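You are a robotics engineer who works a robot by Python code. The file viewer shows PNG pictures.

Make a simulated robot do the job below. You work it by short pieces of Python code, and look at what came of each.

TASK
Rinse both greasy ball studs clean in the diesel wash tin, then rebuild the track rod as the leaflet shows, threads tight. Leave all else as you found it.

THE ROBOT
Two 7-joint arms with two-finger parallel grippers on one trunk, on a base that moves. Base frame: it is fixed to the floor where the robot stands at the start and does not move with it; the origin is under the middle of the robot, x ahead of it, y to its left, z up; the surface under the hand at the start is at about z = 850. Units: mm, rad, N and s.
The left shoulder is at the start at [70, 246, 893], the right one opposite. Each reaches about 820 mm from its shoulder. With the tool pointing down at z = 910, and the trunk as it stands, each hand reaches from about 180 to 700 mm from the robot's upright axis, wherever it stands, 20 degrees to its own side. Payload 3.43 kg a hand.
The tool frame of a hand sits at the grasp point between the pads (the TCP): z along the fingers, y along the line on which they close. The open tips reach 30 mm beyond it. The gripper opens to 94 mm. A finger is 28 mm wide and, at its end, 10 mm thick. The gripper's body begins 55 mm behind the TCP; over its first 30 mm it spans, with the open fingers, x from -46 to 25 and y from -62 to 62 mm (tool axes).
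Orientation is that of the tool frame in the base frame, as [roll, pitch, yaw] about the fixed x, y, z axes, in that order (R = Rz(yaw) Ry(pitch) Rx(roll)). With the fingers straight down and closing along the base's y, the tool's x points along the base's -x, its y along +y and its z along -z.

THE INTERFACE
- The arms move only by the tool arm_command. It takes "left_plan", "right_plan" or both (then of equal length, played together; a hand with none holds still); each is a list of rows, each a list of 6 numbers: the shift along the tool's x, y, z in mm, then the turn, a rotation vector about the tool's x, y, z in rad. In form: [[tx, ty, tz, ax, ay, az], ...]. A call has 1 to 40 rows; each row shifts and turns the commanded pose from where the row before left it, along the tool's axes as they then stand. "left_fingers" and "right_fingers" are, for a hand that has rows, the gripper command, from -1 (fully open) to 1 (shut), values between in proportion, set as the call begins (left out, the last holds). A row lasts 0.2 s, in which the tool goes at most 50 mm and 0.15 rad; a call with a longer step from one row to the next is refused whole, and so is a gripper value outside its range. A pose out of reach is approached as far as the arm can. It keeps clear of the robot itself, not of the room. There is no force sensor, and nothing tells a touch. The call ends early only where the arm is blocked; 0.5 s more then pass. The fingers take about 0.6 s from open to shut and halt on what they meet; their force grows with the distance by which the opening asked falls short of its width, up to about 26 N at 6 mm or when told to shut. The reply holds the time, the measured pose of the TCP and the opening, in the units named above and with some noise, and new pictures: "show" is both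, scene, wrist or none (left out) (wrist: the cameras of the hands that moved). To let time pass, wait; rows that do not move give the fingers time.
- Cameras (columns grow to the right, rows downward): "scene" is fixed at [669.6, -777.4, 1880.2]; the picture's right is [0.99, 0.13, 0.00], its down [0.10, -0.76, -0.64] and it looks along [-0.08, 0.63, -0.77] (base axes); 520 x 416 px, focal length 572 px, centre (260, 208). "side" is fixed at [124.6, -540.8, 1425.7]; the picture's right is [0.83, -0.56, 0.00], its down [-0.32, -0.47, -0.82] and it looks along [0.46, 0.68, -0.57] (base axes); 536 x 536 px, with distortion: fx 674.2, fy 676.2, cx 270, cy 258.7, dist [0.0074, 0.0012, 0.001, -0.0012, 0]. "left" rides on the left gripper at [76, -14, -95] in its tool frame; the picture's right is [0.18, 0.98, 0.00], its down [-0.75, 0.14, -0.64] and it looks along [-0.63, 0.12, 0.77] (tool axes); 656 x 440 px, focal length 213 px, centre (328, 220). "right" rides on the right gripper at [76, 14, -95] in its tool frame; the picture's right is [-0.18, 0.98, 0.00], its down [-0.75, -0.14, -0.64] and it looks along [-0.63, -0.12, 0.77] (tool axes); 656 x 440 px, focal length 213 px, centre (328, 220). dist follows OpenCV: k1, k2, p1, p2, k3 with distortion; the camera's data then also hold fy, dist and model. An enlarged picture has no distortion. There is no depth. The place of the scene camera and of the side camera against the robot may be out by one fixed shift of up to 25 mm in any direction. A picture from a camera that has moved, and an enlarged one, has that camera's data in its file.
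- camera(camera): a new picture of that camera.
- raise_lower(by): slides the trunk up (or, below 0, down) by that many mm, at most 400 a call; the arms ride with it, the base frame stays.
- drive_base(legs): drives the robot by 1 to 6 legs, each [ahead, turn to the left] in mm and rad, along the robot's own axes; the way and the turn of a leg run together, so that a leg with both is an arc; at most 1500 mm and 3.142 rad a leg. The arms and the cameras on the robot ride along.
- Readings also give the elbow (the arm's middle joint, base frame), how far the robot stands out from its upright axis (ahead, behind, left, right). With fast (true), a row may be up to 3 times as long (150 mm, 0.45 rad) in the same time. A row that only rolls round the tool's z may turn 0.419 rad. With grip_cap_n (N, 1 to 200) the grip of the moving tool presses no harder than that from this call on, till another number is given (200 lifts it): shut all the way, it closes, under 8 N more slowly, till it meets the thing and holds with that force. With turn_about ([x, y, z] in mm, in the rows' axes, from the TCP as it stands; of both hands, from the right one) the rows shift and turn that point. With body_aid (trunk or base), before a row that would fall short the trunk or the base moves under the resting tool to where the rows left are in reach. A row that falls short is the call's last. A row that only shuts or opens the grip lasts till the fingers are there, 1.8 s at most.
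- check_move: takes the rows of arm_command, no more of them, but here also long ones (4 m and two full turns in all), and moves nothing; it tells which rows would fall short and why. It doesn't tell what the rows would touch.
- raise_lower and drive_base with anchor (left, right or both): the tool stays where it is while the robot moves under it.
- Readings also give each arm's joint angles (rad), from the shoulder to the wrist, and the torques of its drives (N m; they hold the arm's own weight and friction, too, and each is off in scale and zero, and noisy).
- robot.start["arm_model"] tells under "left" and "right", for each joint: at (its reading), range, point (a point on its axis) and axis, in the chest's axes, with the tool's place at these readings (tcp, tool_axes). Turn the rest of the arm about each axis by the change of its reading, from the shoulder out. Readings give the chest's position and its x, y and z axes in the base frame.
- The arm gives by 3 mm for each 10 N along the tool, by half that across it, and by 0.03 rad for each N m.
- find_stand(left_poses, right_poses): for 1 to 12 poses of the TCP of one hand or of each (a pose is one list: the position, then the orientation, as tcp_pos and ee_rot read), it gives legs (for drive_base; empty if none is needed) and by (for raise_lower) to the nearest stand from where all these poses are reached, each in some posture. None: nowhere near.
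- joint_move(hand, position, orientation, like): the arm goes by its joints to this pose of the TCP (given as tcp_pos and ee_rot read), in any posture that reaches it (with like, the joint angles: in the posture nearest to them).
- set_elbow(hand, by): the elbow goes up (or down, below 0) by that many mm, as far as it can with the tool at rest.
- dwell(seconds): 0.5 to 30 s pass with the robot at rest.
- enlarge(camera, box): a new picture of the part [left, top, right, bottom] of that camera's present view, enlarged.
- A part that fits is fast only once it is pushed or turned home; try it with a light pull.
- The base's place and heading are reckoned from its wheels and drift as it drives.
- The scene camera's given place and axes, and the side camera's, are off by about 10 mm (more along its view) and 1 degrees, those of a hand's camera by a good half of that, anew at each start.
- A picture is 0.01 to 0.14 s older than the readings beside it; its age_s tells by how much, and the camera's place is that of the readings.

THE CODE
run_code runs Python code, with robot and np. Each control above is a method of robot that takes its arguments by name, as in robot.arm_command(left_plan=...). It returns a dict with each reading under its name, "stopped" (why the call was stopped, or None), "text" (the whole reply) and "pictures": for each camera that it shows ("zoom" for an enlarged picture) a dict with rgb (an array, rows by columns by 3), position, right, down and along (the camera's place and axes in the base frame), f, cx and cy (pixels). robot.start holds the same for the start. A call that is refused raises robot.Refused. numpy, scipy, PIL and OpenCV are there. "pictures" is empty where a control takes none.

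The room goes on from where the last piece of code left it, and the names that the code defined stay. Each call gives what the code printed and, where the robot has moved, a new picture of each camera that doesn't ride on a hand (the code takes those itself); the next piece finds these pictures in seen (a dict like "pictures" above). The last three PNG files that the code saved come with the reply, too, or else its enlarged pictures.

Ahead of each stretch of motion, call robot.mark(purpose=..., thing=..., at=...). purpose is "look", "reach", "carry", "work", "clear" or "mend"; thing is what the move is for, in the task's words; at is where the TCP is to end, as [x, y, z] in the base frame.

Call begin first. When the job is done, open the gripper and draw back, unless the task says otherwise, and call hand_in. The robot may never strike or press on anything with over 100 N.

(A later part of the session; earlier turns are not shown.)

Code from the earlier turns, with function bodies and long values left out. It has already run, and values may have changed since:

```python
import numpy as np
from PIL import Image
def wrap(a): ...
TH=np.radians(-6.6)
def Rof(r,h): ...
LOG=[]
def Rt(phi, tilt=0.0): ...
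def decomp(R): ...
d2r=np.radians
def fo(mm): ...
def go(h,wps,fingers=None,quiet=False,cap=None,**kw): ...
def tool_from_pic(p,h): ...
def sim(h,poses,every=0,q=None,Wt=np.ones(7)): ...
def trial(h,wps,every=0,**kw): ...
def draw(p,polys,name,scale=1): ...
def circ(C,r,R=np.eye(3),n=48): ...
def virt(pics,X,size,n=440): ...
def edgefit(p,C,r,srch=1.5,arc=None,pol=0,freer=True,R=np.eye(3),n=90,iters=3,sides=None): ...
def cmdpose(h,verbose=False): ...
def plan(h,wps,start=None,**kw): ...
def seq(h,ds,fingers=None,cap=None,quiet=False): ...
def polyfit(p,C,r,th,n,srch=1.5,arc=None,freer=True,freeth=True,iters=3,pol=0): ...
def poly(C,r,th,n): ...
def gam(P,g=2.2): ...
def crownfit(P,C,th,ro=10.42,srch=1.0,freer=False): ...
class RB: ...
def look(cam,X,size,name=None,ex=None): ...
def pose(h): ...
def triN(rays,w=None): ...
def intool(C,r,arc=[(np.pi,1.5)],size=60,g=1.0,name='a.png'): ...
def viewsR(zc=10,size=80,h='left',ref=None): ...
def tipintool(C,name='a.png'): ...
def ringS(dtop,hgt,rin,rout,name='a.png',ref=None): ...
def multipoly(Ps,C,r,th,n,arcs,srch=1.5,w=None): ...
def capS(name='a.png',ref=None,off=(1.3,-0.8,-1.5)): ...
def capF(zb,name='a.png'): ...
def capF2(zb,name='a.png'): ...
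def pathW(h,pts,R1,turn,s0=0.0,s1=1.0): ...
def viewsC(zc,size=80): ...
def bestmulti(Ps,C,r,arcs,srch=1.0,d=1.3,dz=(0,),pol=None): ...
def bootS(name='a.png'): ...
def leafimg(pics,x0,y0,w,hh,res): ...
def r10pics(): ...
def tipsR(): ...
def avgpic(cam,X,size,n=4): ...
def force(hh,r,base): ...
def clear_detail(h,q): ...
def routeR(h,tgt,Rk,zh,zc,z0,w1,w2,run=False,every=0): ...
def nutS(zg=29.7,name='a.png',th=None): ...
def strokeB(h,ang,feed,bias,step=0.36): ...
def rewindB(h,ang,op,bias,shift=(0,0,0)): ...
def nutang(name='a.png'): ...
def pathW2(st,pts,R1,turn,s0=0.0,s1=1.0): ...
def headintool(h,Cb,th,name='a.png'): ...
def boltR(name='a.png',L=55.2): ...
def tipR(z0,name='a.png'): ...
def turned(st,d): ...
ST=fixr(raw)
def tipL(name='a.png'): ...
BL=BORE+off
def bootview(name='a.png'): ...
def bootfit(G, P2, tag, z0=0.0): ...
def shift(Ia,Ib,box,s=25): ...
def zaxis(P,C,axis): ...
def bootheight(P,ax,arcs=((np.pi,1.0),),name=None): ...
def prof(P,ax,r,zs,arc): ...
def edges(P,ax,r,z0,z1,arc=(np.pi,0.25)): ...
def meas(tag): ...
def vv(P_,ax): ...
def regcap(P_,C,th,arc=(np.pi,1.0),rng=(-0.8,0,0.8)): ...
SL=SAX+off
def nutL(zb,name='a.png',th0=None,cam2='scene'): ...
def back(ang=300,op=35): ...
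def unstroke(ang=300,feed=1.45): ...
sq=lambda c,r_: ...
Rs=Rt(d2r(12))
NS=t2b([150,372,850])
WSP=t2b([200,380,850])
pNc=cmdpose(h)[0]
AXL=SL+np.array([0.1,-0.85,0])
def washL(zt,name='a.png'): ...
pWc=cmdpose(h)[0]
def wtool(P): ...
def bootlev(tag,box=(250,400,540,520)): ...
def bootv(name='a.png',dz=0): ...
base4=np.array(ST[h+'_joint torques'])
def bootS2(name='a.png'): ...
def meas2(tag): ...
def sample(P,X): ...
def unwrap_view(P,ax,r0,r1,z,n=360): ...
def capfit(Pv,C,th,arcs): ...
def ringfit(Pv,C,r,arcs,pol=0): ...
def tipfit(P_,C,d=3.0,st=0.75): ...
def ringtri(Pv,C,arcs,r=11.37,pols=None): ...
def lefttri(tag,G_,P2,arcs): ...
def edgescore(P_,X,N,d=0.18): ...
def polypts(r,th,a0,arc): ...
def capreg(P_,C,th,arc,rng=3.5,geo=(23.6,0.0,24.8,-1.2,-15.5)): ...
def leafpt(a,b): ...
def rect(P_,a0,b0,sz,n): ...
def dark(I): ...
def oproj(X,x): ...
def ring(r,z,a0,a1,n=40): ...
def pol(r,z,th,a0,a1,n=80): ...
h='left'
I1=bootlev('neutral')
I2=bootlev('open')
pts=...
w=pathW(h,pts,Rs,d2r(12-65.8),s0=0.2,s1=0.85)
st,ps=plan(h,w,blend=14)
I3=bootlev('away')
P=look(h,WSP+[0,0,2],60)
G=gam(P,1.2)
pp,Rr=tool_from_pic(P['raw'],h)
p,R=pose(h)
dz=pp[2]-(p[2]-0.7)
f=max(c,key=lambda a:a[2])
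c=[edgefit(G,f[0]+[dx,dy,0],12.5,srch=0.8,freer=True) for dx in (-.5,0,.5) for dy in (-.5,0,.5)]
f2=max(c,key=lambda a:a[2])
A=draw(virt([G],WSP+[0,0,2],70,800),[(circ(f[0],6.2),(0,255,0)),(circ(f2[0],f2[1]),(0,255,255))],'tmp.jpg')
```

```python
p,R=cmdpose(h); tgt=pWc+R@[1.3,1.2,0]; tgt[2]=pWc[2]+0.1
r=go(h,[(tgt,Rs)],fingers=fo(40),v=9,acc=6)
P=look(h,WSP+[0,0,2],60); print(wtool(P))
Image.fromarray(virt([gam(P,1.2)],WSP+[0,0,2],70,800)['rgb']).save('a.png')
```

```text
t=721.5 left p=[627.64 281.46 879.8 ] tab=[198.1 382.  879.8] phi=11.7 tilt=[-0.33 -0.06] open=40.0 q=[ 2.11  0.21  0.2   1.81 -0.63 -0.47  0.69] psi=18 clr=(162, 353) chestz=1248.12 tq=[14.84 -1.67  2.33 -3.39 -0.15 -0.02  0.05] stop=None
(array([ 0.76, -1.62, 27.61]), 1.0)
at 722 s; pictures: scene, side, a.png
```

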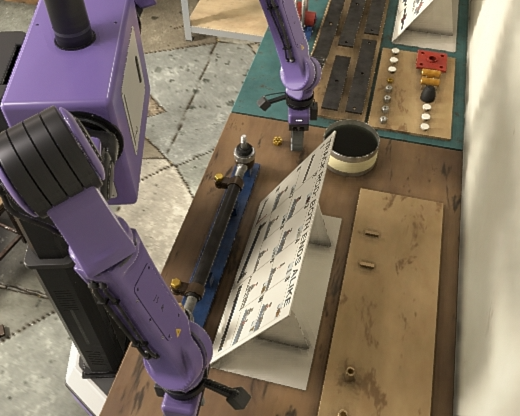

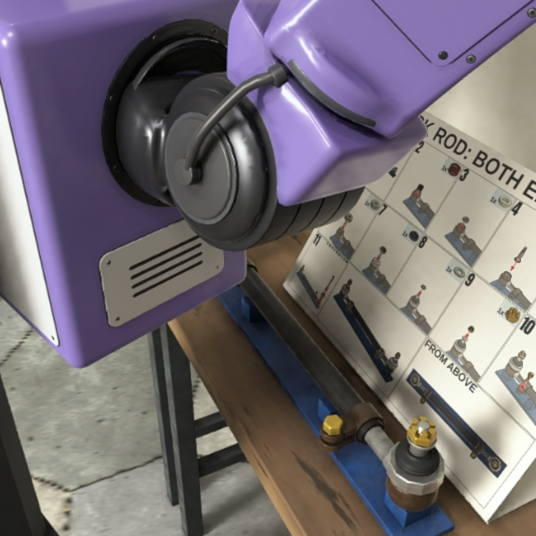

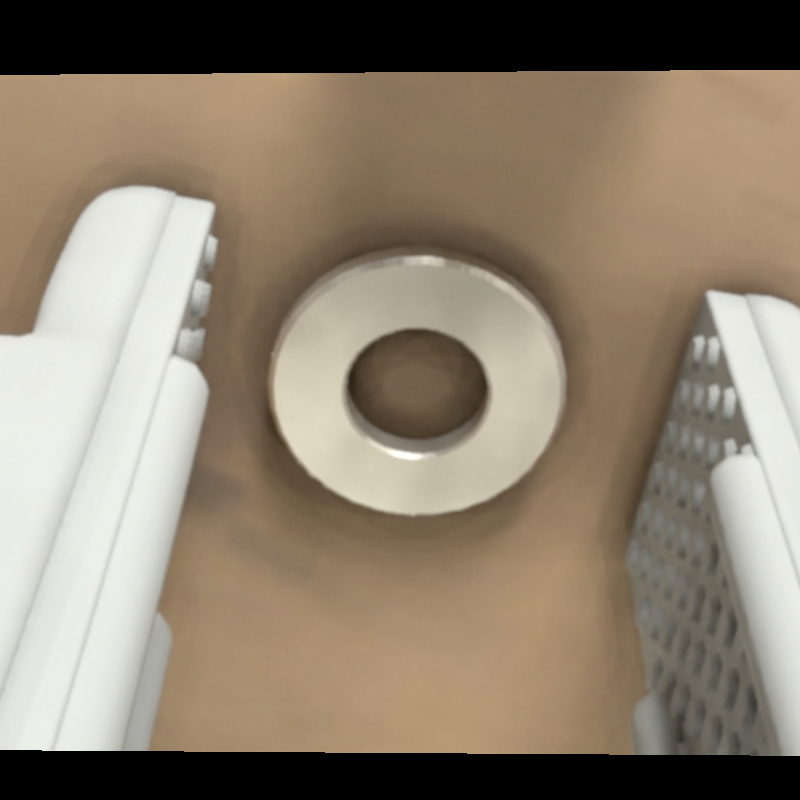

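```python
r=seq(h,[[0,0,0]],fingers=1)
P=look(h,WSP+[0,0,2],60); WH=wtool(P); print(WH)
for (hh,rows,f,rr) in LOG[-34:-14]:
    print(rr['t'],hh,len(rows),f,'read-SL',np.round(np.array(rr[hh+'_tcp_pos'])-SL,2),'phi',round(np.degrees(wrap(decomp(Rof(rr,hh))[0]-TH)),1),rr[hh+'_opening'],rr[hh+'_joint angles'][6])
print(AXL-SL)
```

```text
t=722.1 left p=[627.74 281.46 879.6 ] tab=[198.2 382.  879.6] phi=12.2 tilt=[-0.21 -0.12] open=24.4 q=[ 2.11  0.21  0.2   1.81 -0.63 -0.47  0.69] psi=17 clr=(162, 353) chestz=1248.12 tq=[14.98 -1.35  2.59 -3.47 -0.1  -0.13  0.  ] stop=None
(array([ 0.36, -0.3 , 27.6 ]), 1.0)
671.6 left 15 0.25531914893617025 read-SL [ 0.83 -1.1  21.51] phi 113.5 35.2 -2.698
676.2 left 19 1 read-SL [-0.16 -0.59 23.31] phi 53.8 21.4 1.4
680.0 left 15 0.25531914893617025 read-SL [ 0.34 -0.1  23.71] phi 113.4 35.0 -2.7
684.7 left 20 1 read-SL [ 0.94  0.4  25.01] phi 63.9 21.4 1.501
685.3 left 2 None read-SL [-0.06 -0.6  27.61] phi 63.7 21.4 1.503
688.8 left 15 None read-SL [ 71.58 115.82 -91.2 ] phi 12.1 21.4 0.714
689.6 left 2 None read-SL [ 71.17 114.82 -94.3 ] phi 12.1 21.4 0.714
690.1 left 1 0.19148936170212771 read-SL [ 71.48 115.62 -94.8 ] phi 12.1 38.0 0.716
693.4 left 14 None read-SL [-1.66 -0.58 13.51] phi 40.0 38.0 1.283
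693.9 left 1 None read-SL [ 2.03 -1.71 14.01] phi 40.0 38.0 1.281
694.4 left 1 1 read-SL [ 2.23 -1.41 13.91] phi 40.0 24.8 1.279
695.1 left 2 None read-SL [ 0.93 -1.4  14.91] phi 40.0 24.8 1.281
698.0 left 13 None read-SL [120.61 119.03 -91.6 ] phi 12.0 24.8 0.682
698.8 left 2 None read-SL [121.6  118.42 -95.8 ] phi 12.0 24.8 0.681
699.4 left 1 0.14893617021276595 read-SL [121.9  118.41 -96.  ] phi 12.0 39.8 0.681
703.4 left 17 0.021276595744680882 read-SL [  0.24  -0.6  -14.89] phi 65.8 45.9 1.478
704.1 left 1 None read-SL [  0.33  -0.9  -12.89] phi 65.8 45.9 1.48
705.1 left 1 1 read-SL [  0.73  -1.4  -12.19] phi 65.8 38.4 1.48
706.7 left 6 None read-SL [-0.76 -0.39 40.21] phi 65.8 38.4 1.56
708.8 left 4 None read-SL [-0.98 -2.19 16.91] phi 65.8 38.4 1.539
[ 0.1  -0.85  0.  ]
at 722 s; pictures: scene, side, 2824_zoom.png
```

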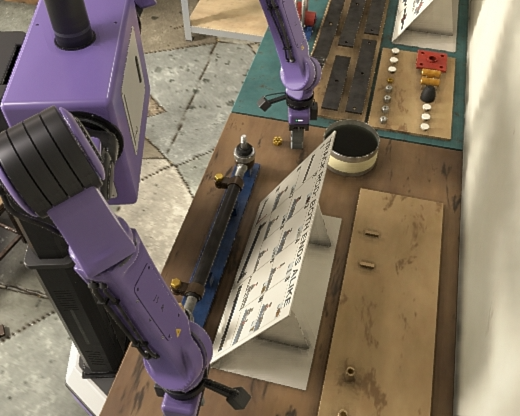

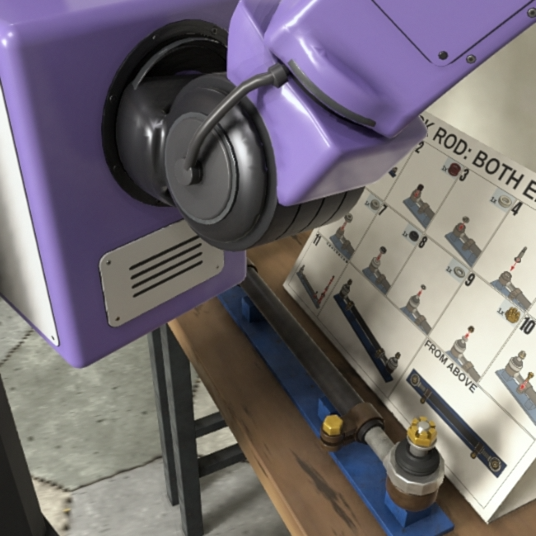

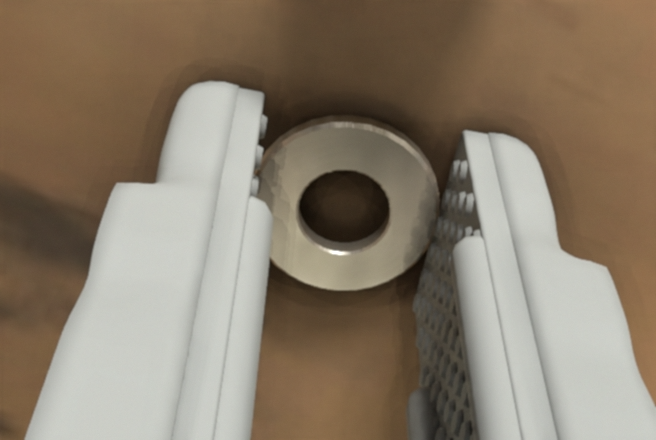

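```python
R40=Rt(d2r(40)); hov=AXL-R40@[WH[0][0],WH[0][1],0]; 
robot.mark(purpose='carry',thing='washer, left end',at=[float(x) for x in hov+[0,0,14]])
p,R=cmdpose(h); d=(hov-p)[:2]
pts=[np.r_[p[:2],925],np.r_[p[:2]+0.45*d,1015],np.r_[p[:2]+0.88*d,1030],np.r_[hov[:2],1024],hov+[0,0,33]]
w=pathW(h,pts,R40,d2r(28),s0=0.15,s1=0.8); st,ps=plan(h,w,blend=10)
for pp_,RR in ps: print(np.round(pp_-SL,1),round(np.degrees(wrap(decomp(RR)[0]-TH))))
trial(h,w,blend=10)
```

```text
[119.5 119.1 -85.5] 12
[119.2 118.8 -62.1] 12
[107.  106.6 -30. ] 17
[88.2 87.7  1.5] 23
[68.9 68.4 32.6] 30
[41.7 41.2 46.1] 35
[15.8 15.2 52.1] 39
[ 1.8  1.2 42.4] 40
[ 0.2 -0.4 33. ] 40
  sim 8 [  94.  249. 1009.] psi 7 [ 2.72 -0.06  0.43  2.38 -0.24 -0.43  1.28] (103, 457) err 0.0
  worst clear [103, 353] limit margin 0.13
  9 rows; every row is in reach
at 722 s; pictures: scene, side
```

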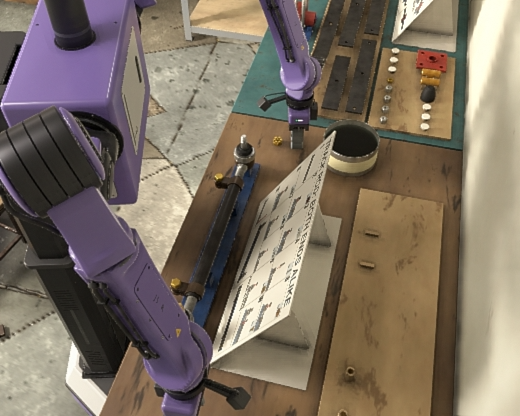

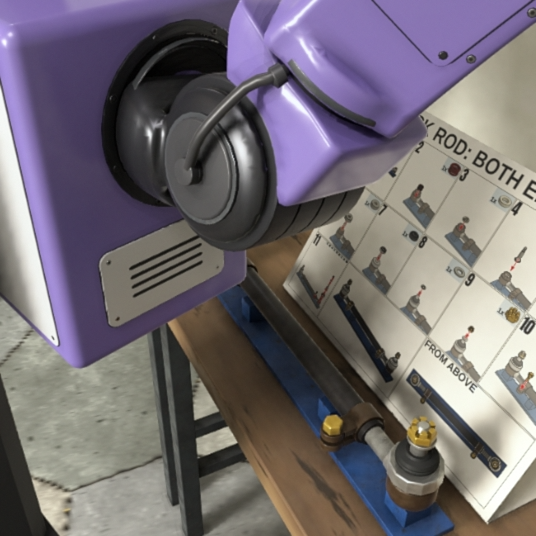

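```python
r=go(h,w,blend=10,v=36,acc=10)
t=washL(2); print(wtool(look(h,SL+[0,0,5],60)))
```

```text
t=724.7 left p=[ 507.06  161.54 1008.01] tab=[  92.1  249.  1008. ] phi=40.1 tilt=[-0.27  0.  ] open=24.4 q=[ 2.72 -0.06  0.43  2.39 -0.23 -0.42  1.27] psi=7 clr=(104, 457) chestz=1249.92 tq=[ 8.7   2.03  1.16 -3.43 -0.18 -0.05 -0.02] stop=None
stud tip in tool [-0.58  1.78 32.17] 0.59 tcp [-0.87  0.95 32.88] cmd [ 0.2  -0.39 32.98]
(array([ 0.41, -0.28, 27.6 ]), 0.8)
at 725 s; pictures: scene, side, a.png
```

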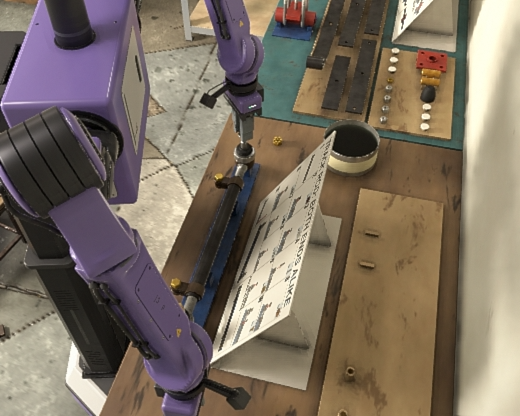

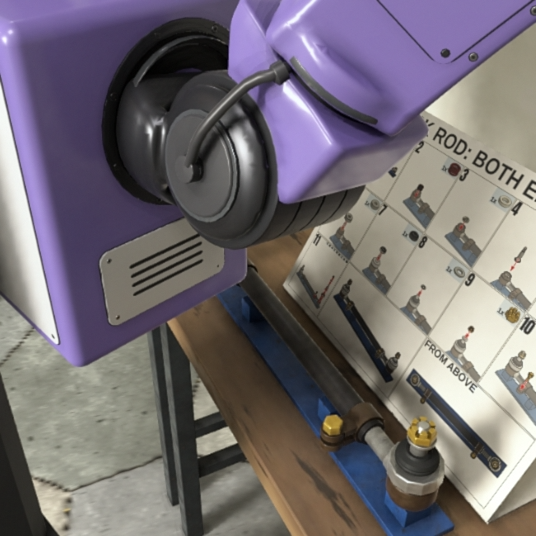

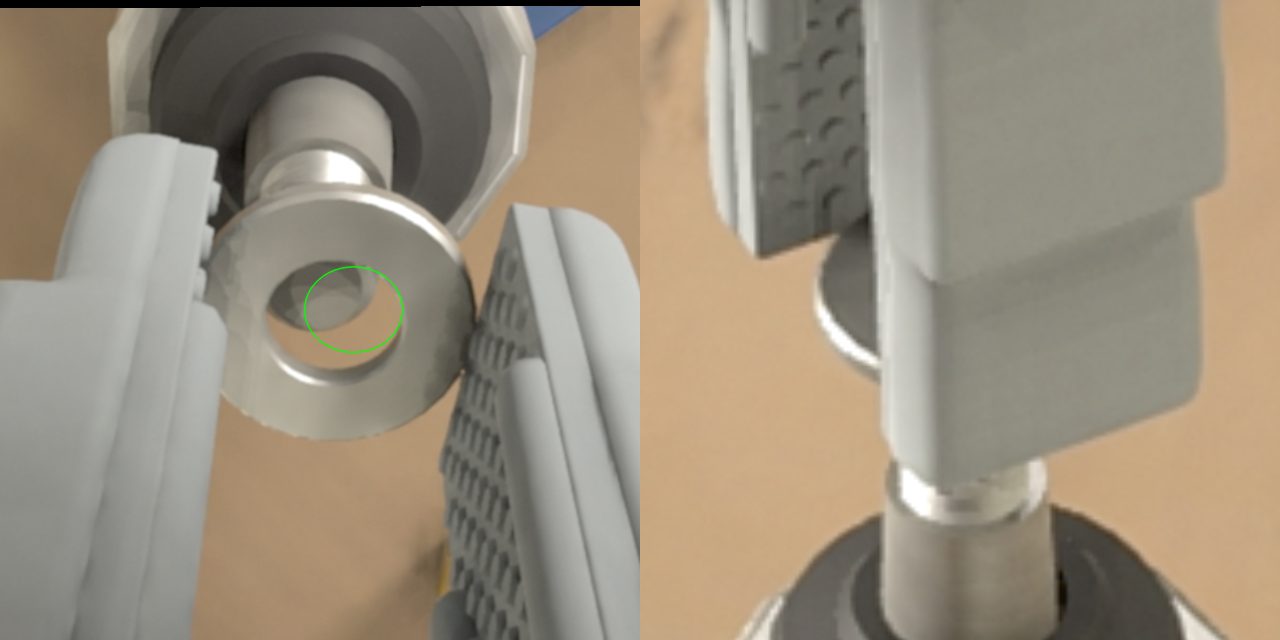

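```python
def tipfar(ini,name='a.png',zt=2,arc=[(0,1.3)]):
    p,R=pose(h); P=look(h,SL+[0,0,zt+3],60); G=gam(P,1.1); pp,Rr=tool_from_pic(P['raw'],h); z=p[2]-0.7-SL[2]
    c=[edgefit(G,pp+Rr@[ini[0]+dx,ini[1]+dy,z],4.55,srch=0.5,freer=False,arc=arc) for dx in (-0.6,0,0.6) for dy in (-0.6,0,0.6)]; t=max(c,key=lambda a:a[2])
    print('tip in tool',np.round((t[0]-pp)@Rr,2),round(t[2],2),'tcp',np.round(p-SL,2),'cmd',np.round(cmdpose(h)[0]-SL,2))
    Image.fromarray(draw(virt([G],SL+[0,0,zt+3],40,800),[(circ(t[0],4.55),(0,255,0)),(circ(t[0]-[0,0,18],7.2),(0,255,255))],'tmp.jpg')).save(name); return (t[0]-pp)@Rr
t=tipfar((1.8,-1.5))
```

```text
tip in tool [ 0.96 -1.77 32.18] 0.92 tcp [-0.87  0.95 32.88] cmd [ 0.2  -0.39 32.98]
at 725 s; pictures: a.png
```

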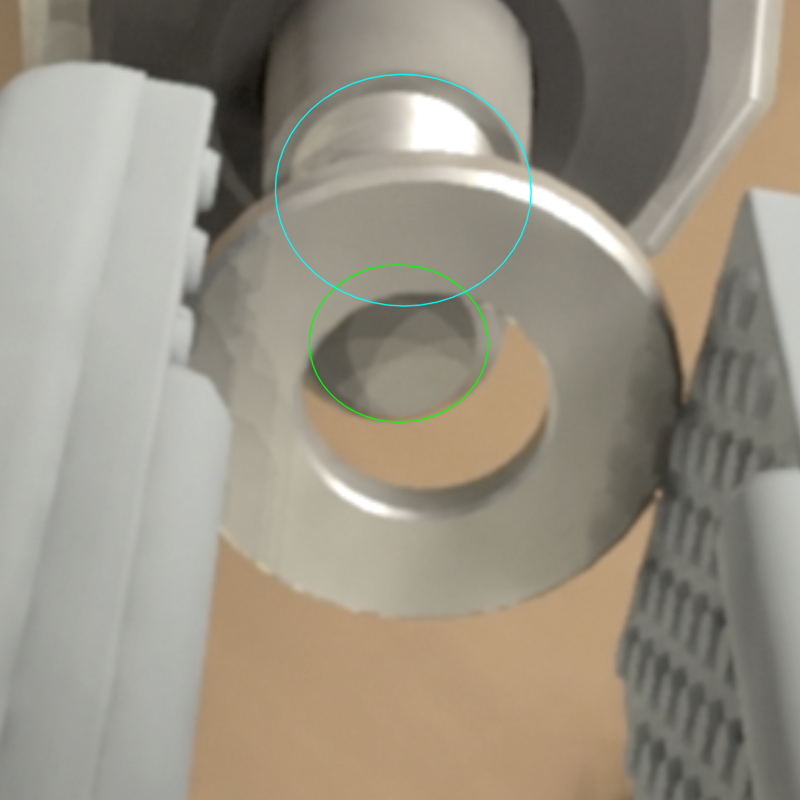

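```python
p,R=cmdpose(h); s=R@[0.4,-1.4,0]
r=seq(h,[s+[0,0,-1.0],[0,0,-2.0]])
t=tipfar((0.5,-0.5))
```

```text
t=725.3 left p=[ 508.14  158.93 1006.51] tab=[  93.5  246.6 1006.5] phi=40.0 tilt=[-0.15  0.06] open=24.4 q=[ 2.71 -0.07  0.43  2.38 -0.23 -0.41  1.27] psi=7 clr=(102, 457) chestz=1249.92 tq=[ 8.92  2.37  0.89 -3.83 -0.12 -0.01  0.04] stop=None
tip in tool [-0.72  0.1  29.84] 0.81 tcp [-0.74 -1.7  30.54] cmd [ 0.62 -1.78 29.99]
at 725 s; pictures: scene, side, a.png
```

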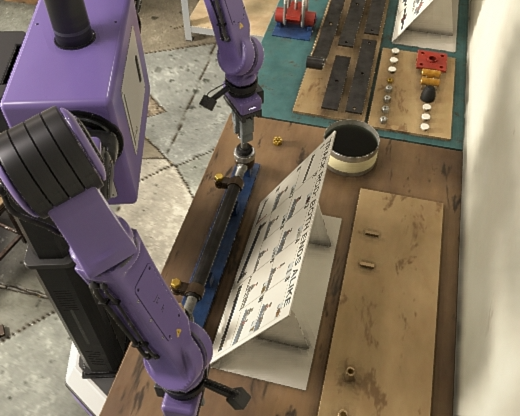

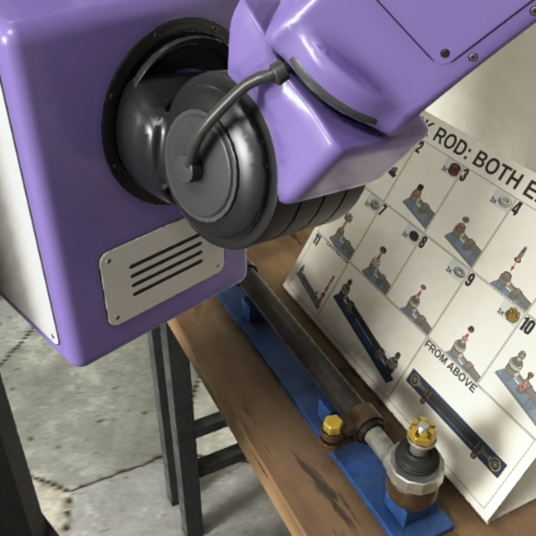

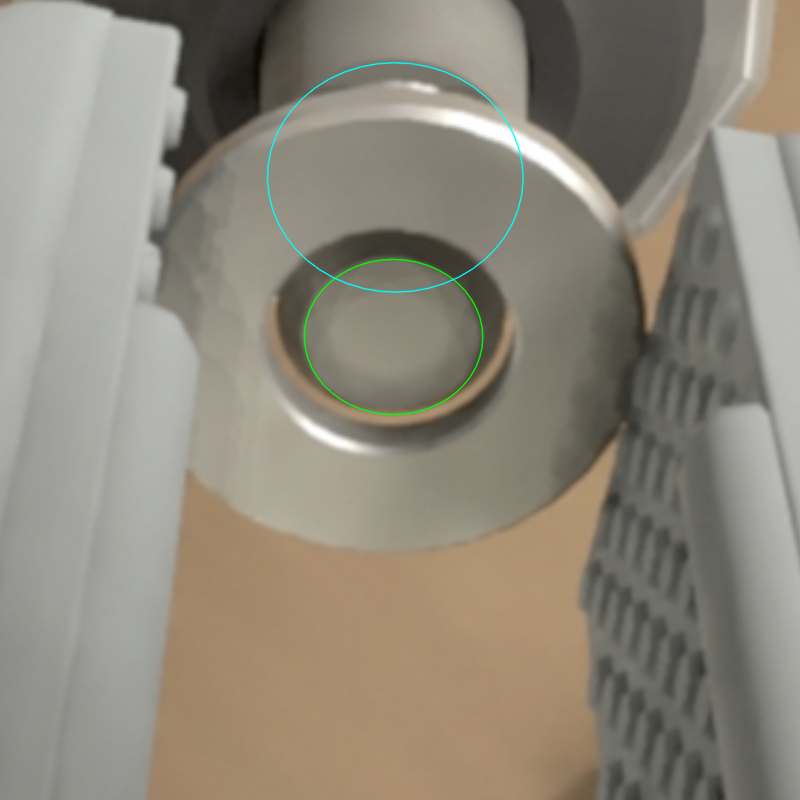

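```python
base5=np.array(ST[h+'_joint torques'])
p,R=cmdpose(h); s=R@[-0.6,0.2,0]
r=seq(h,[s+[0,0,-1.5],[0,0,-2.0],[0,0,-2.0]]); print(force(h,ST,base5))
t=washL(-3); print(wtool(look(h,SL+[0,0,-3],60)))
```

```text
t=726.2 left p=[ 508.55  160.12 1000.91] tab=[  93.7  247.8 1000.9] phi=40.1 tilt=[-0.15 -0.06] open=24.4 q=[ 2.69 -0.08  0.43  2.37 -0.24 -0.39  1.27] psi=7 clr=(99, 456) chestz=1249.92 tq=[ 9.17  2.42  1.15 -3.89 -0.14  0.    0.03] stop=None
(array([-0.1, -0.3,  0.9]), array([0.7, 0.7, 1.8]), 0.5)
stud tip in tool [ 0.48  0.04 24.46] 1.0 tcp [ 0.38 -0.89 25.16] cmd [ 1.   -1.28 24.5 ]
(array([-0.05,  0.23, 27.6 ]), 0.97)
at 726 s; pictures: scene, side, a.png
```

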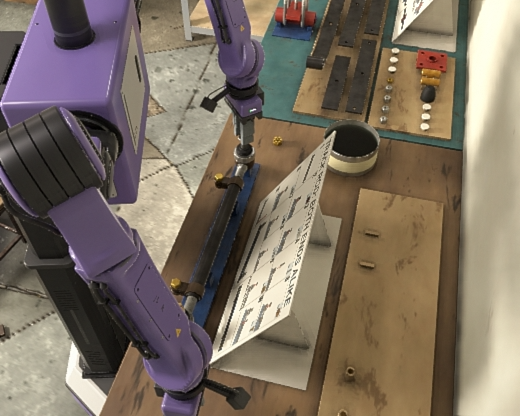

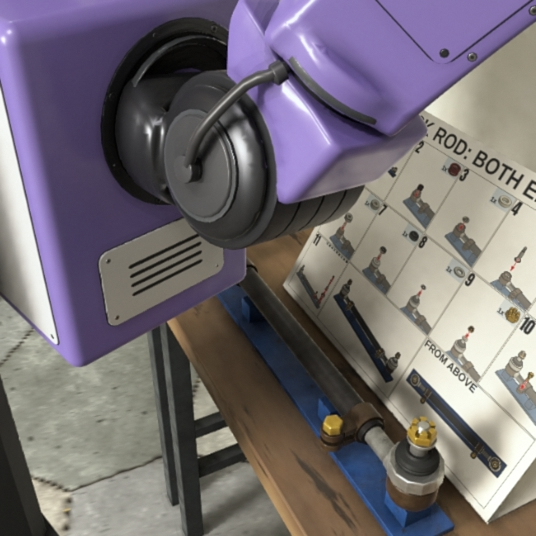

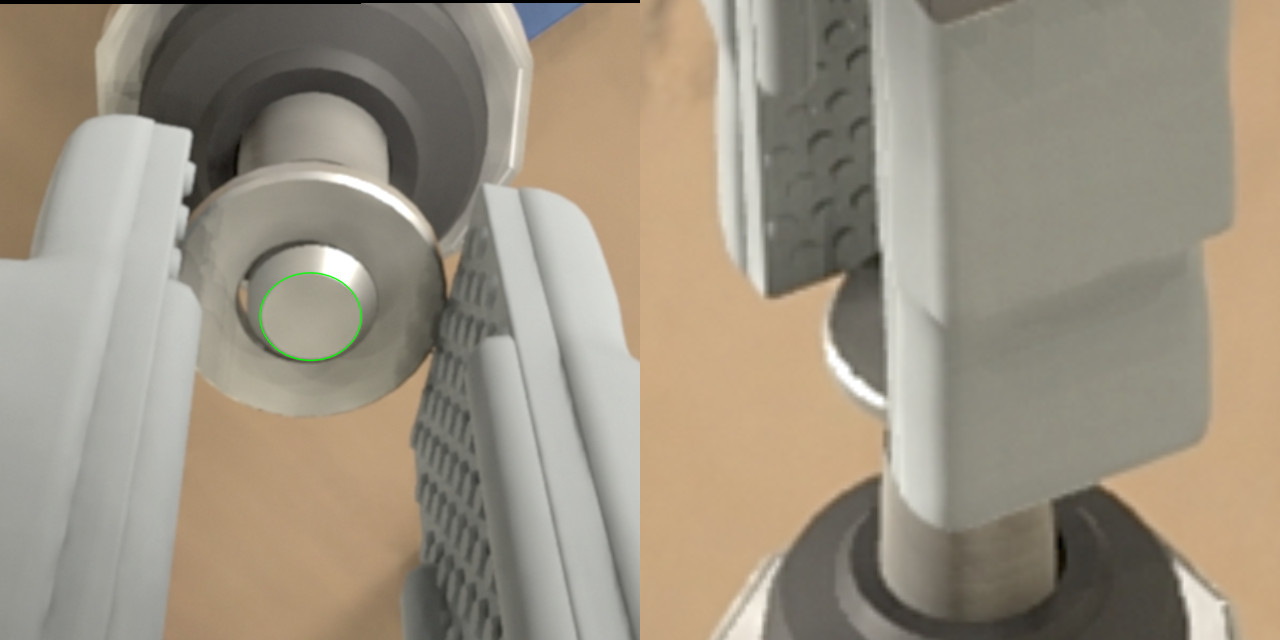

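```python
r=seq(h,[[0,0,-3],[0,0,-4],[0,0,-2.6],[0,0,-1.4]]); print(force(h,ST,base5))
t=washL(-12)
```

```text
t=727.3 left p=[508.76 161.02 989.71] tab=[ 93.8 248.7 989.7] phi=40.1 tilt=[-0.21 -0.06] open=24.4 q=[ 2.65 -0.11  0.41  2.37 -0.25 -0.35  1.26] psi=6 clr=(95, 457) chestz=1249.92 tq=[ 9.21  2.41  0.8  -3.77 -0.05  0.03  0.09] stop=None
(array([-0.1, -0. ,  0.6]), array([0.7, 0.7, 1.9]), 0.7)
stud tip in tool [ 1.1  -0.51 12.88] 0.98 tcp [ 0.02 -0.43 13.58] cmd [ 0.99 -1.26 13.5 ]
at 727 s; pictures: scene, side, a.png
```

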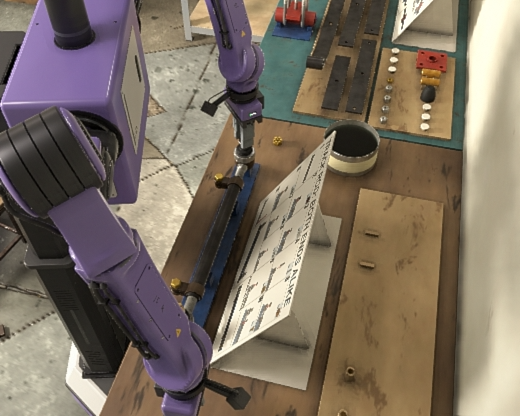

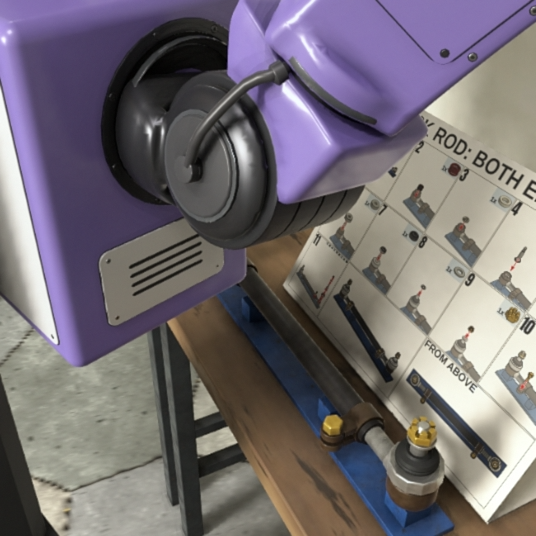

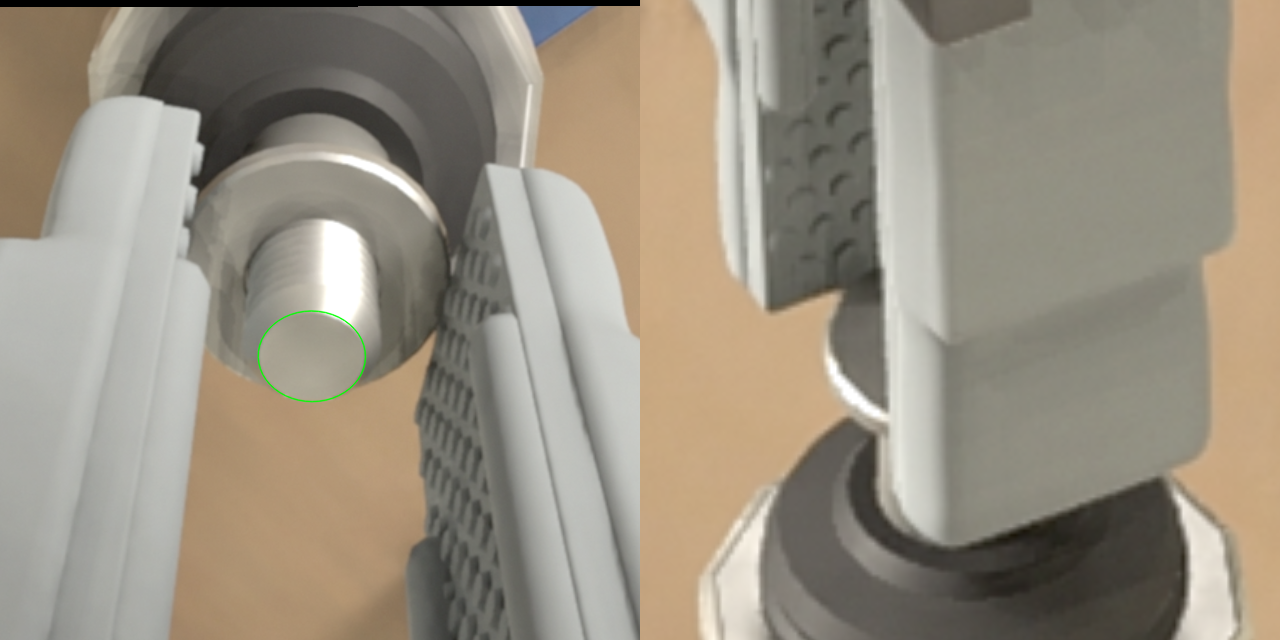

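```python
robot.mark(purpose='clear',thing='washer, left end',at=[float(x) for x in SL+[0,0,14]])
r=seq(h,[[0,0,0]],fingers=fo(38),quiet=True)
robot.mark(purpose='reach',thing='castle nut, left end',at=[float(x) for x in pNc])
p,R=cmdpose(h); d=(pNc-p)[:2]
pts=[np.r_[p[:2],1018],np.r_[p[:2]+0.15*d,1030],np.r_[p[:2]+0.7*d,1005],np.r_[pNc[:2],950],np.r_[pNc[:2],907]]
w=pathW(h,pts,Rs,d2r(-28),s0=0.2,s1=0.85); st,ps=plan(h,w,blend=9,v=36,acc=11)
for pp_,RR in ps: print(np.round(pp_-SL,1),round(np.degrees(wrap(decomp(RR)[0]-TH))))
sim(h,ps)
r=go(h,w,blend=9,v=36,acc=11)
I3=bootlev('washer on')
def nutT(name='a.png',I=None):
    p,R=pose(h); P=look(h,NS+[0,0,7],55); G=gam(P,1.3); pp,Rr=tool_from_pic(P['raw'],h); thh=decomp(Rr)[0]+np.pi/2; dz=pp[2]-(p[2]-0.7)
    C0=np.r_[pp[:2],850+dz]
    c=[polyfit(G,C0+[dx,dy,0],11.0,thh+d2r(a),6,arc=[(np.pi,1.0)],srch=0.8,freer=False) for dx in (-3,-2,-1,0,1,2,3) for dy in (-3,-2,-1,0,1,2,3) for a in (-20,0,20)]
    c=[(x,crownfit(G,x[0]+[0,0,12.7],x[2],srch=0.7)) for x in sorted(c,key=lambda a:-a[3])[:30]]
    b,cf=max(c,key=lambda a:a[0][3]+a[1][2]-0.3*np.linalg.norm(a[0][0][:2]-a[1][0][:2]))
    ang=round(np.degrees((b[2]-thh+np.pi/6)%(np.pi/3)-np.pi/6),1)
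    print('hex in tool',np.round((b[0]-pp)@Rr,2),round(b[3],2),'crown',np.round((cf[0]-pp)@Rr,2),round(cf[2],2),'angle vs hand',ang,'| pose',np.round(p-pNc,2),'cmd',np.round(cmdpose(h)[0]-pNc,2))
    A=draw(virt([G],NS+[0,0,5],60,800),[(poly(*b[:3],6),(0,255,255)),(circ(cf[0],10.42),(255,0,255))],'tmp.jpg')
    Image.fromarray(A if I is None else np.hstack([I,A])).save(name); return (b[0]-pp)@Rr,ang
nt=nutT(I=I3)
```

```text
[ 1.  -1.2 20.6] 40
[ 1.9  0.4 37.6] 40
[13.2 19.3 51.1] 38
[29.4 46.7 42.2] 33
[45.4 73.6 31.2] 27
[57.4 93.8  8.4] 21
[ 67.3 110.5 -18.4] 15
[ 70.4 115.7 -44.7] 13
[ 70.4 115.8 -61.9] 12
[ 70.4 115.8 -69. ] 12
  sim 9 [150. 372. 907.] psi 13 [ 2.26  0.16  0.14  2.04 -0.67 -0.35  0.73] (163, 401) err 0.0
  worst clear [97, 401] limit margin 0.14
t=730.7 left p=[578.6  277.65 907.1 ] tab=[149.8 372.6 907.1] phi=12.1 tilt=[-0.21 -0.06] open=37.5 q=[ 2.26  0.17  0.13  2.05 -0.67 -0.35  0.72] psi=13 clr=(164, 402) chestz=1249.52 tq=[13.6  -1.59  1.59 -2.6  -0.15 -0.02  0.07] stop=None
washer on boot shift vs first fit [0.24 0.63] 0.93 cap [0.25 0.05] 0.85
hex in tool [-1.21 -1.46 56.14] 1.0 crown [-1.49 -1.46 43.44] 1.0 angle vs hand -29.8 | pose [-0.89  0.81 24.74] cmd [-0.01  0.01 24.9 ]
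at 731 s; pictures: scene, side, a.png
```

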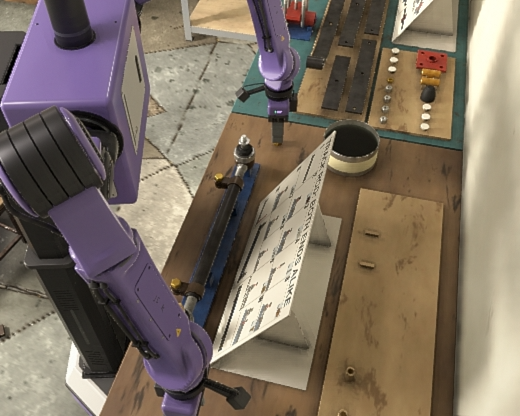

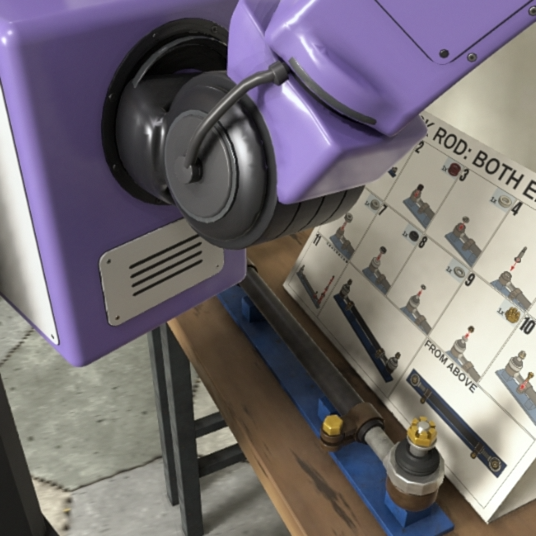

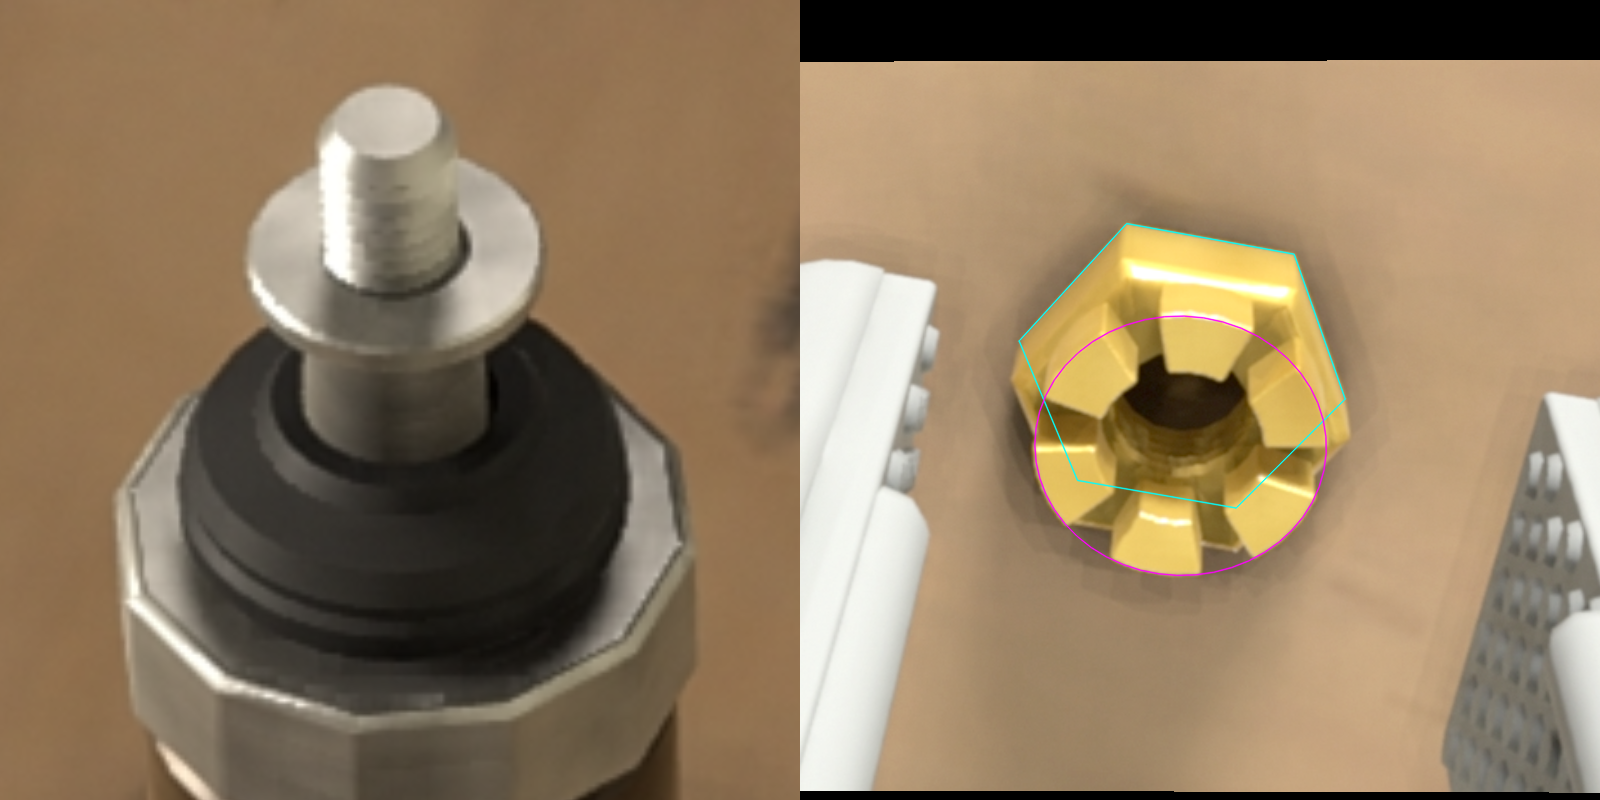

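```python
p,R=cmdpose(h); tgt=pNc+R@[-1.0,-0.7,0]; tgt[2]=pNc[2]
r=go(h,[(tgt,Rs)],v=10,acc=6)
nt=nutT()
```

```text
t=731.8 left p=[579.39 276.05 881.1 ] tab=[150.8 371.1 881.1] phi=12.1 tilt=[-0.21 -0.12] open=37.5 q=[ 2.18  0.13  0.12  2.   -0.69 -0.29  0.72] psi=11 clr=(160, 401) chestz=1249.52 tq=[13.81 -1.43  1.23 -2.76 -0.13 -0.04  0.  ] stop=None
hex in tool [ 0.38 -0.43 30.66] 1.0 crown [ 0.19 -0.46 17.96] 1.0 angle vs hand -29.7 | pose [-0.12 -0.6  -0.74] cmd [ 1.05 -0.61 -0.02]
at 732 s; pictures: scene, side, a.png
```

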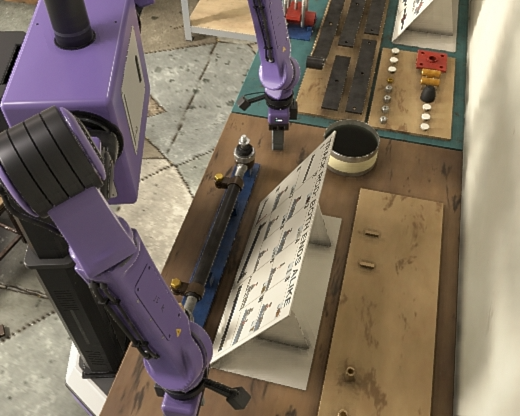

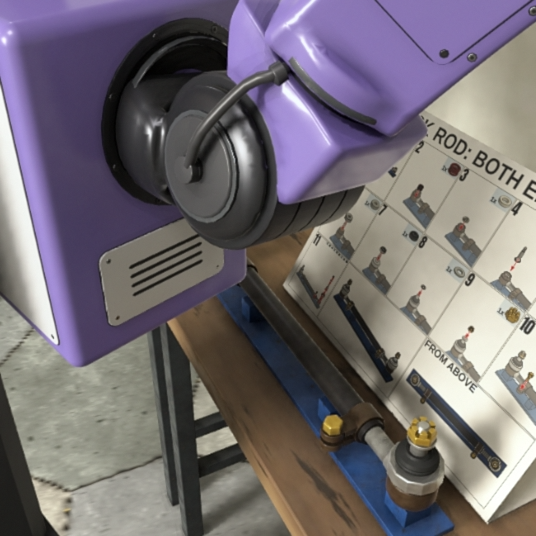

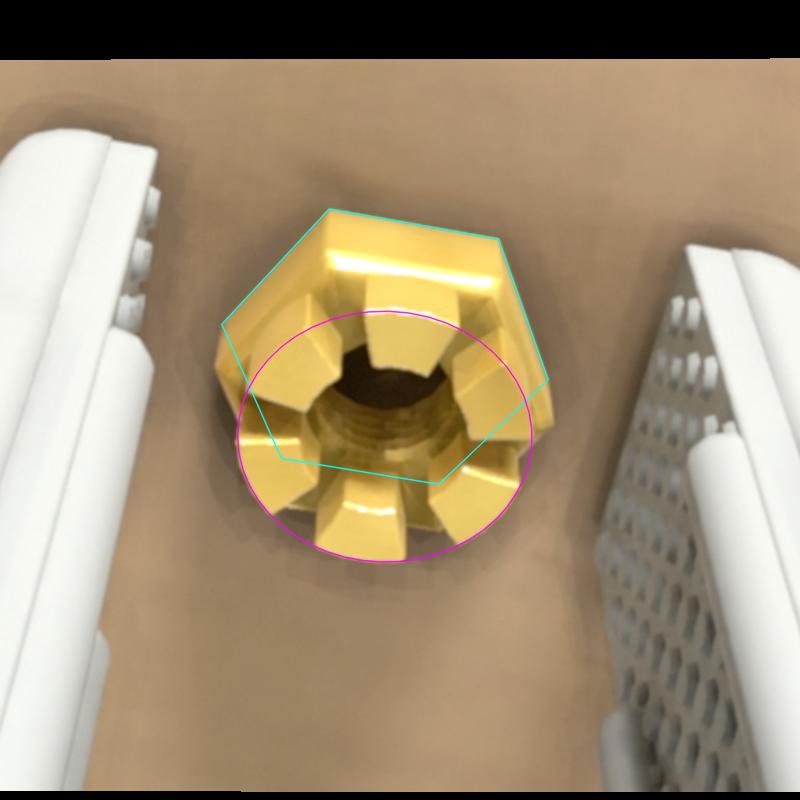

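```python
r=seq(h,[[0,0,0]],fingers=1); nt=nutT('b.png'); zN=pose(h)[0][2]-850; print('zN',zN)
assert 20<ST[h+'_opening']<23
R54=Rt(d2r(56)); AX2=SL+[0.6,-1.0,0]; hov=AX2-R54@[nt[0][0],nt[0][1],0]
robot.mark(purpose='carry',thing='castle nut, left end',at=[float(x) for x in hov+[0,0,24]])
p,R=cmdpose(h); d=(hov-p)[:2]
pts=[np.r_[p[:2],940],np.r_[p[:2]+0.35*d,1015],np.r_[p[:2]+0.85*d,1032],np.r_[hov[:2],1026],hov+[0,0,34.5]]
w=pathW(h,pts,R54,d2r(44),s0=0.12,s1=0.82); st,ps=plan(h,w,blend=10,v=36,acc=10)
for pp_,RR in ps: print(np.round(pp_-SL,1),round(np.degrees(wrap(decomp(RR)[0]-TH))))
sim(h,ps)
r=go(h,w,blend=10,v=36,acc=10)
x=nutL(pose(h)[0][2]-SL[2]-zN,th0=decomp(pose(h)[1])[0]+np.pi/2+d2r(30))
```

```text
t=732.3 left p=[579.59 275.94 881.  ] tab=[151. 371. 881.] phi=12.1 tilt=[-0.21 -0.12] open=21.1 q=[ 2.18  0.13  0.12  2.   -0.69 -0.29  0.72] psi=11 clr=(160, 400) chestz=1249.52 tq=[13.64 -0.49  1.38 -2.7  -0.09 -0.09  0.01] stop=None
hex in tool [ 0.33 -0.2  30.65] 0.97 crown [ 0.1  -0.22 17.95] 1.0 angle vs hand -29.9 | pose [ 0.38 -0.59 -0.74] cmd [ 1.05 -0.62 -0.04]
zN 31.351360248173364
[ 71.4 115.2 -87.5] 13
[ 71.4 115.2 -71.8] 15
[ 71.3 114.9 -47. ] 18
[ 65.5 105.4 -18. ] 24
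[57.5 92.3  6.3] 31
[49.3 79.  30.2] 38
[35.8 56.9 44.2] 45
[19.1 29.6 52.1] 53
[ 6.3  8.7 52.1] 56
[ 1.2  0.3 40.9] 56
[ 0.7 -0.6 34.5] 56
  sim 10 [  94.  248. 1010.] psi 4 [ 2.74 -0.11  0.42  2.38 -0.09 -0.42  1.43] (103, 450) err 0.0
  worst clear [103, 400] limit margin 0.13
t=735.2 left p=[ 508.36  161.33 1010.21] tab=[  93.4  249.  1010.2] phi=55.8 tilt=[-0.1  -0.05] open=21.1 q=[ 2.74 -0.1   0.43  2.38 -0.12 -0.42  1.46] psi=5 clr=(103, 450) chestz=1249.72 tq=[ 9.19  3.2   0.58 -4.24 -0.06 -0.16  0.  ] stop=None
hex in tool [ 0.27 -0.13 30.65] 1.0 crown [ 0.33 -0.09 17.95] 0.9 angle vs hand -29.5 abs 49.7 | tcp [ 0.27 -0.05 34.54] cmd [ 0.65 -0.61 34.49]
at 735 s; pictures: scene, side, b.png, a.png
```

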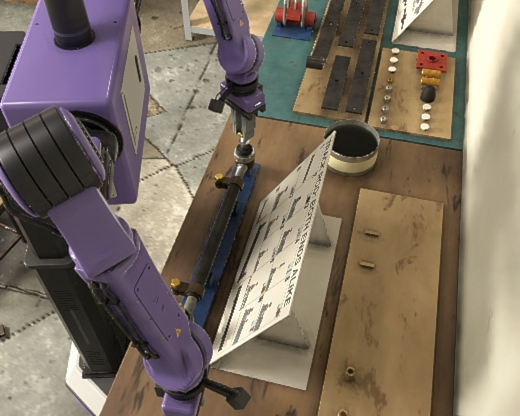

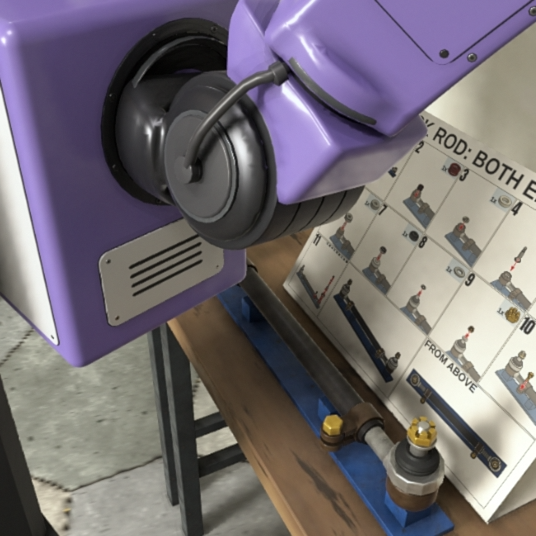

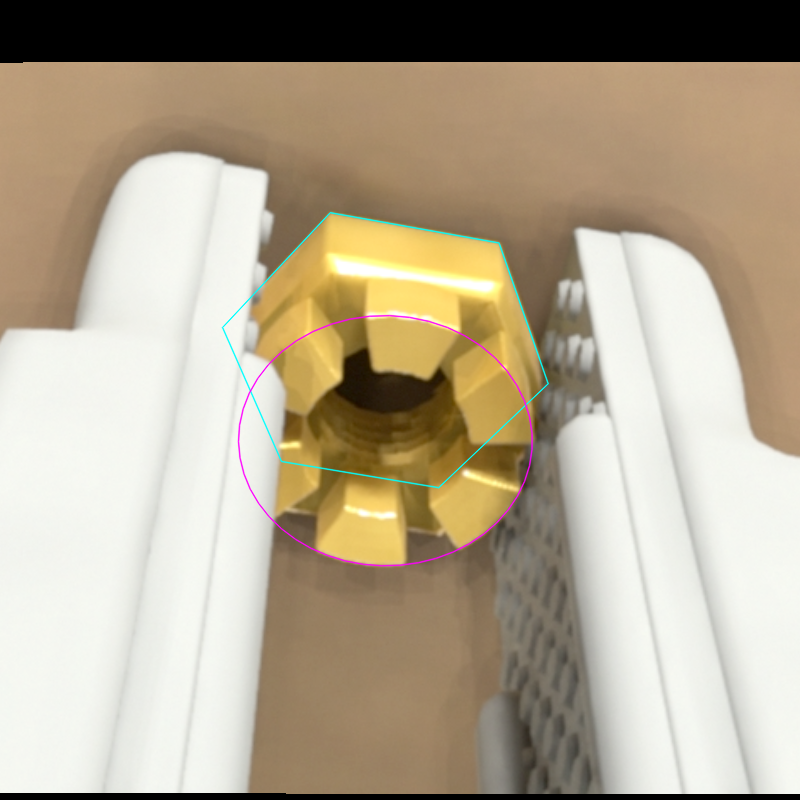

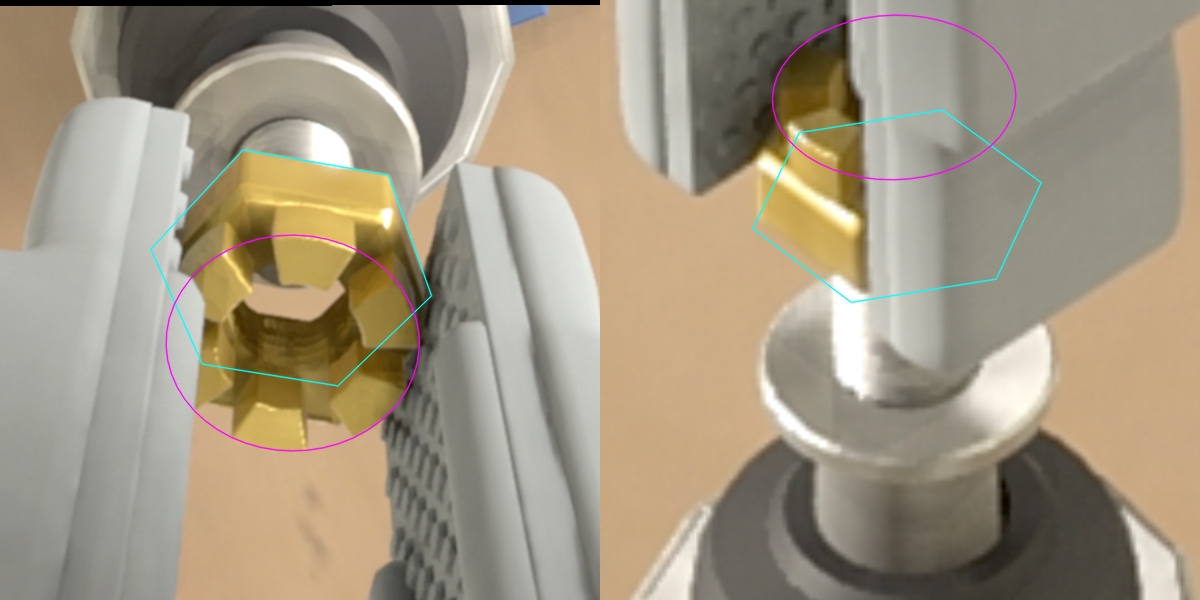

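```python
base6=np.array(ST[h+'_joint torques'])
r=seq(h,[[0,-0.3,-1.5],[0,0,-3],[0,0,-3],[0,0,-1.5]]); print(force(h,ST,base6))
x=nutL(pose(h)[0][2]-SL[2]-zN,th0=decomp(pose(h)[1])[0]+np.pi/2+d2r(30))
```

```text
t=736.4 left p=[507.26 160.83 999.91] tab=[ 92.4 248.4 999.9] phi=55.8 tilt=[-0.1  -0.05] open=21.4 q=[ 2.71 -0.12  0.42  2.37 -0.13 -0.38  1.45] psi=4 clr=(98, 450) chestz=1249.62 tq=[ 9.47  3.65 -0.04 -4.32 -0.2   0.06 -0.01] stop=None
(array([ 1.5,  1. , -1.6]), array([0.7, 0.7, 1.8]), 1.9)
hex in tool [ 0.55 -0.24 30.65] 0.97 crown [ 0.61 -0.11 17.95] 0.87 angle vs hand -29.8 abs 49.4 | tcp [-0.32 -0.61 24.44] cmd [ 0.62 -0.9  25.47]
at 736 s; pictures: scene, side, a.png
```

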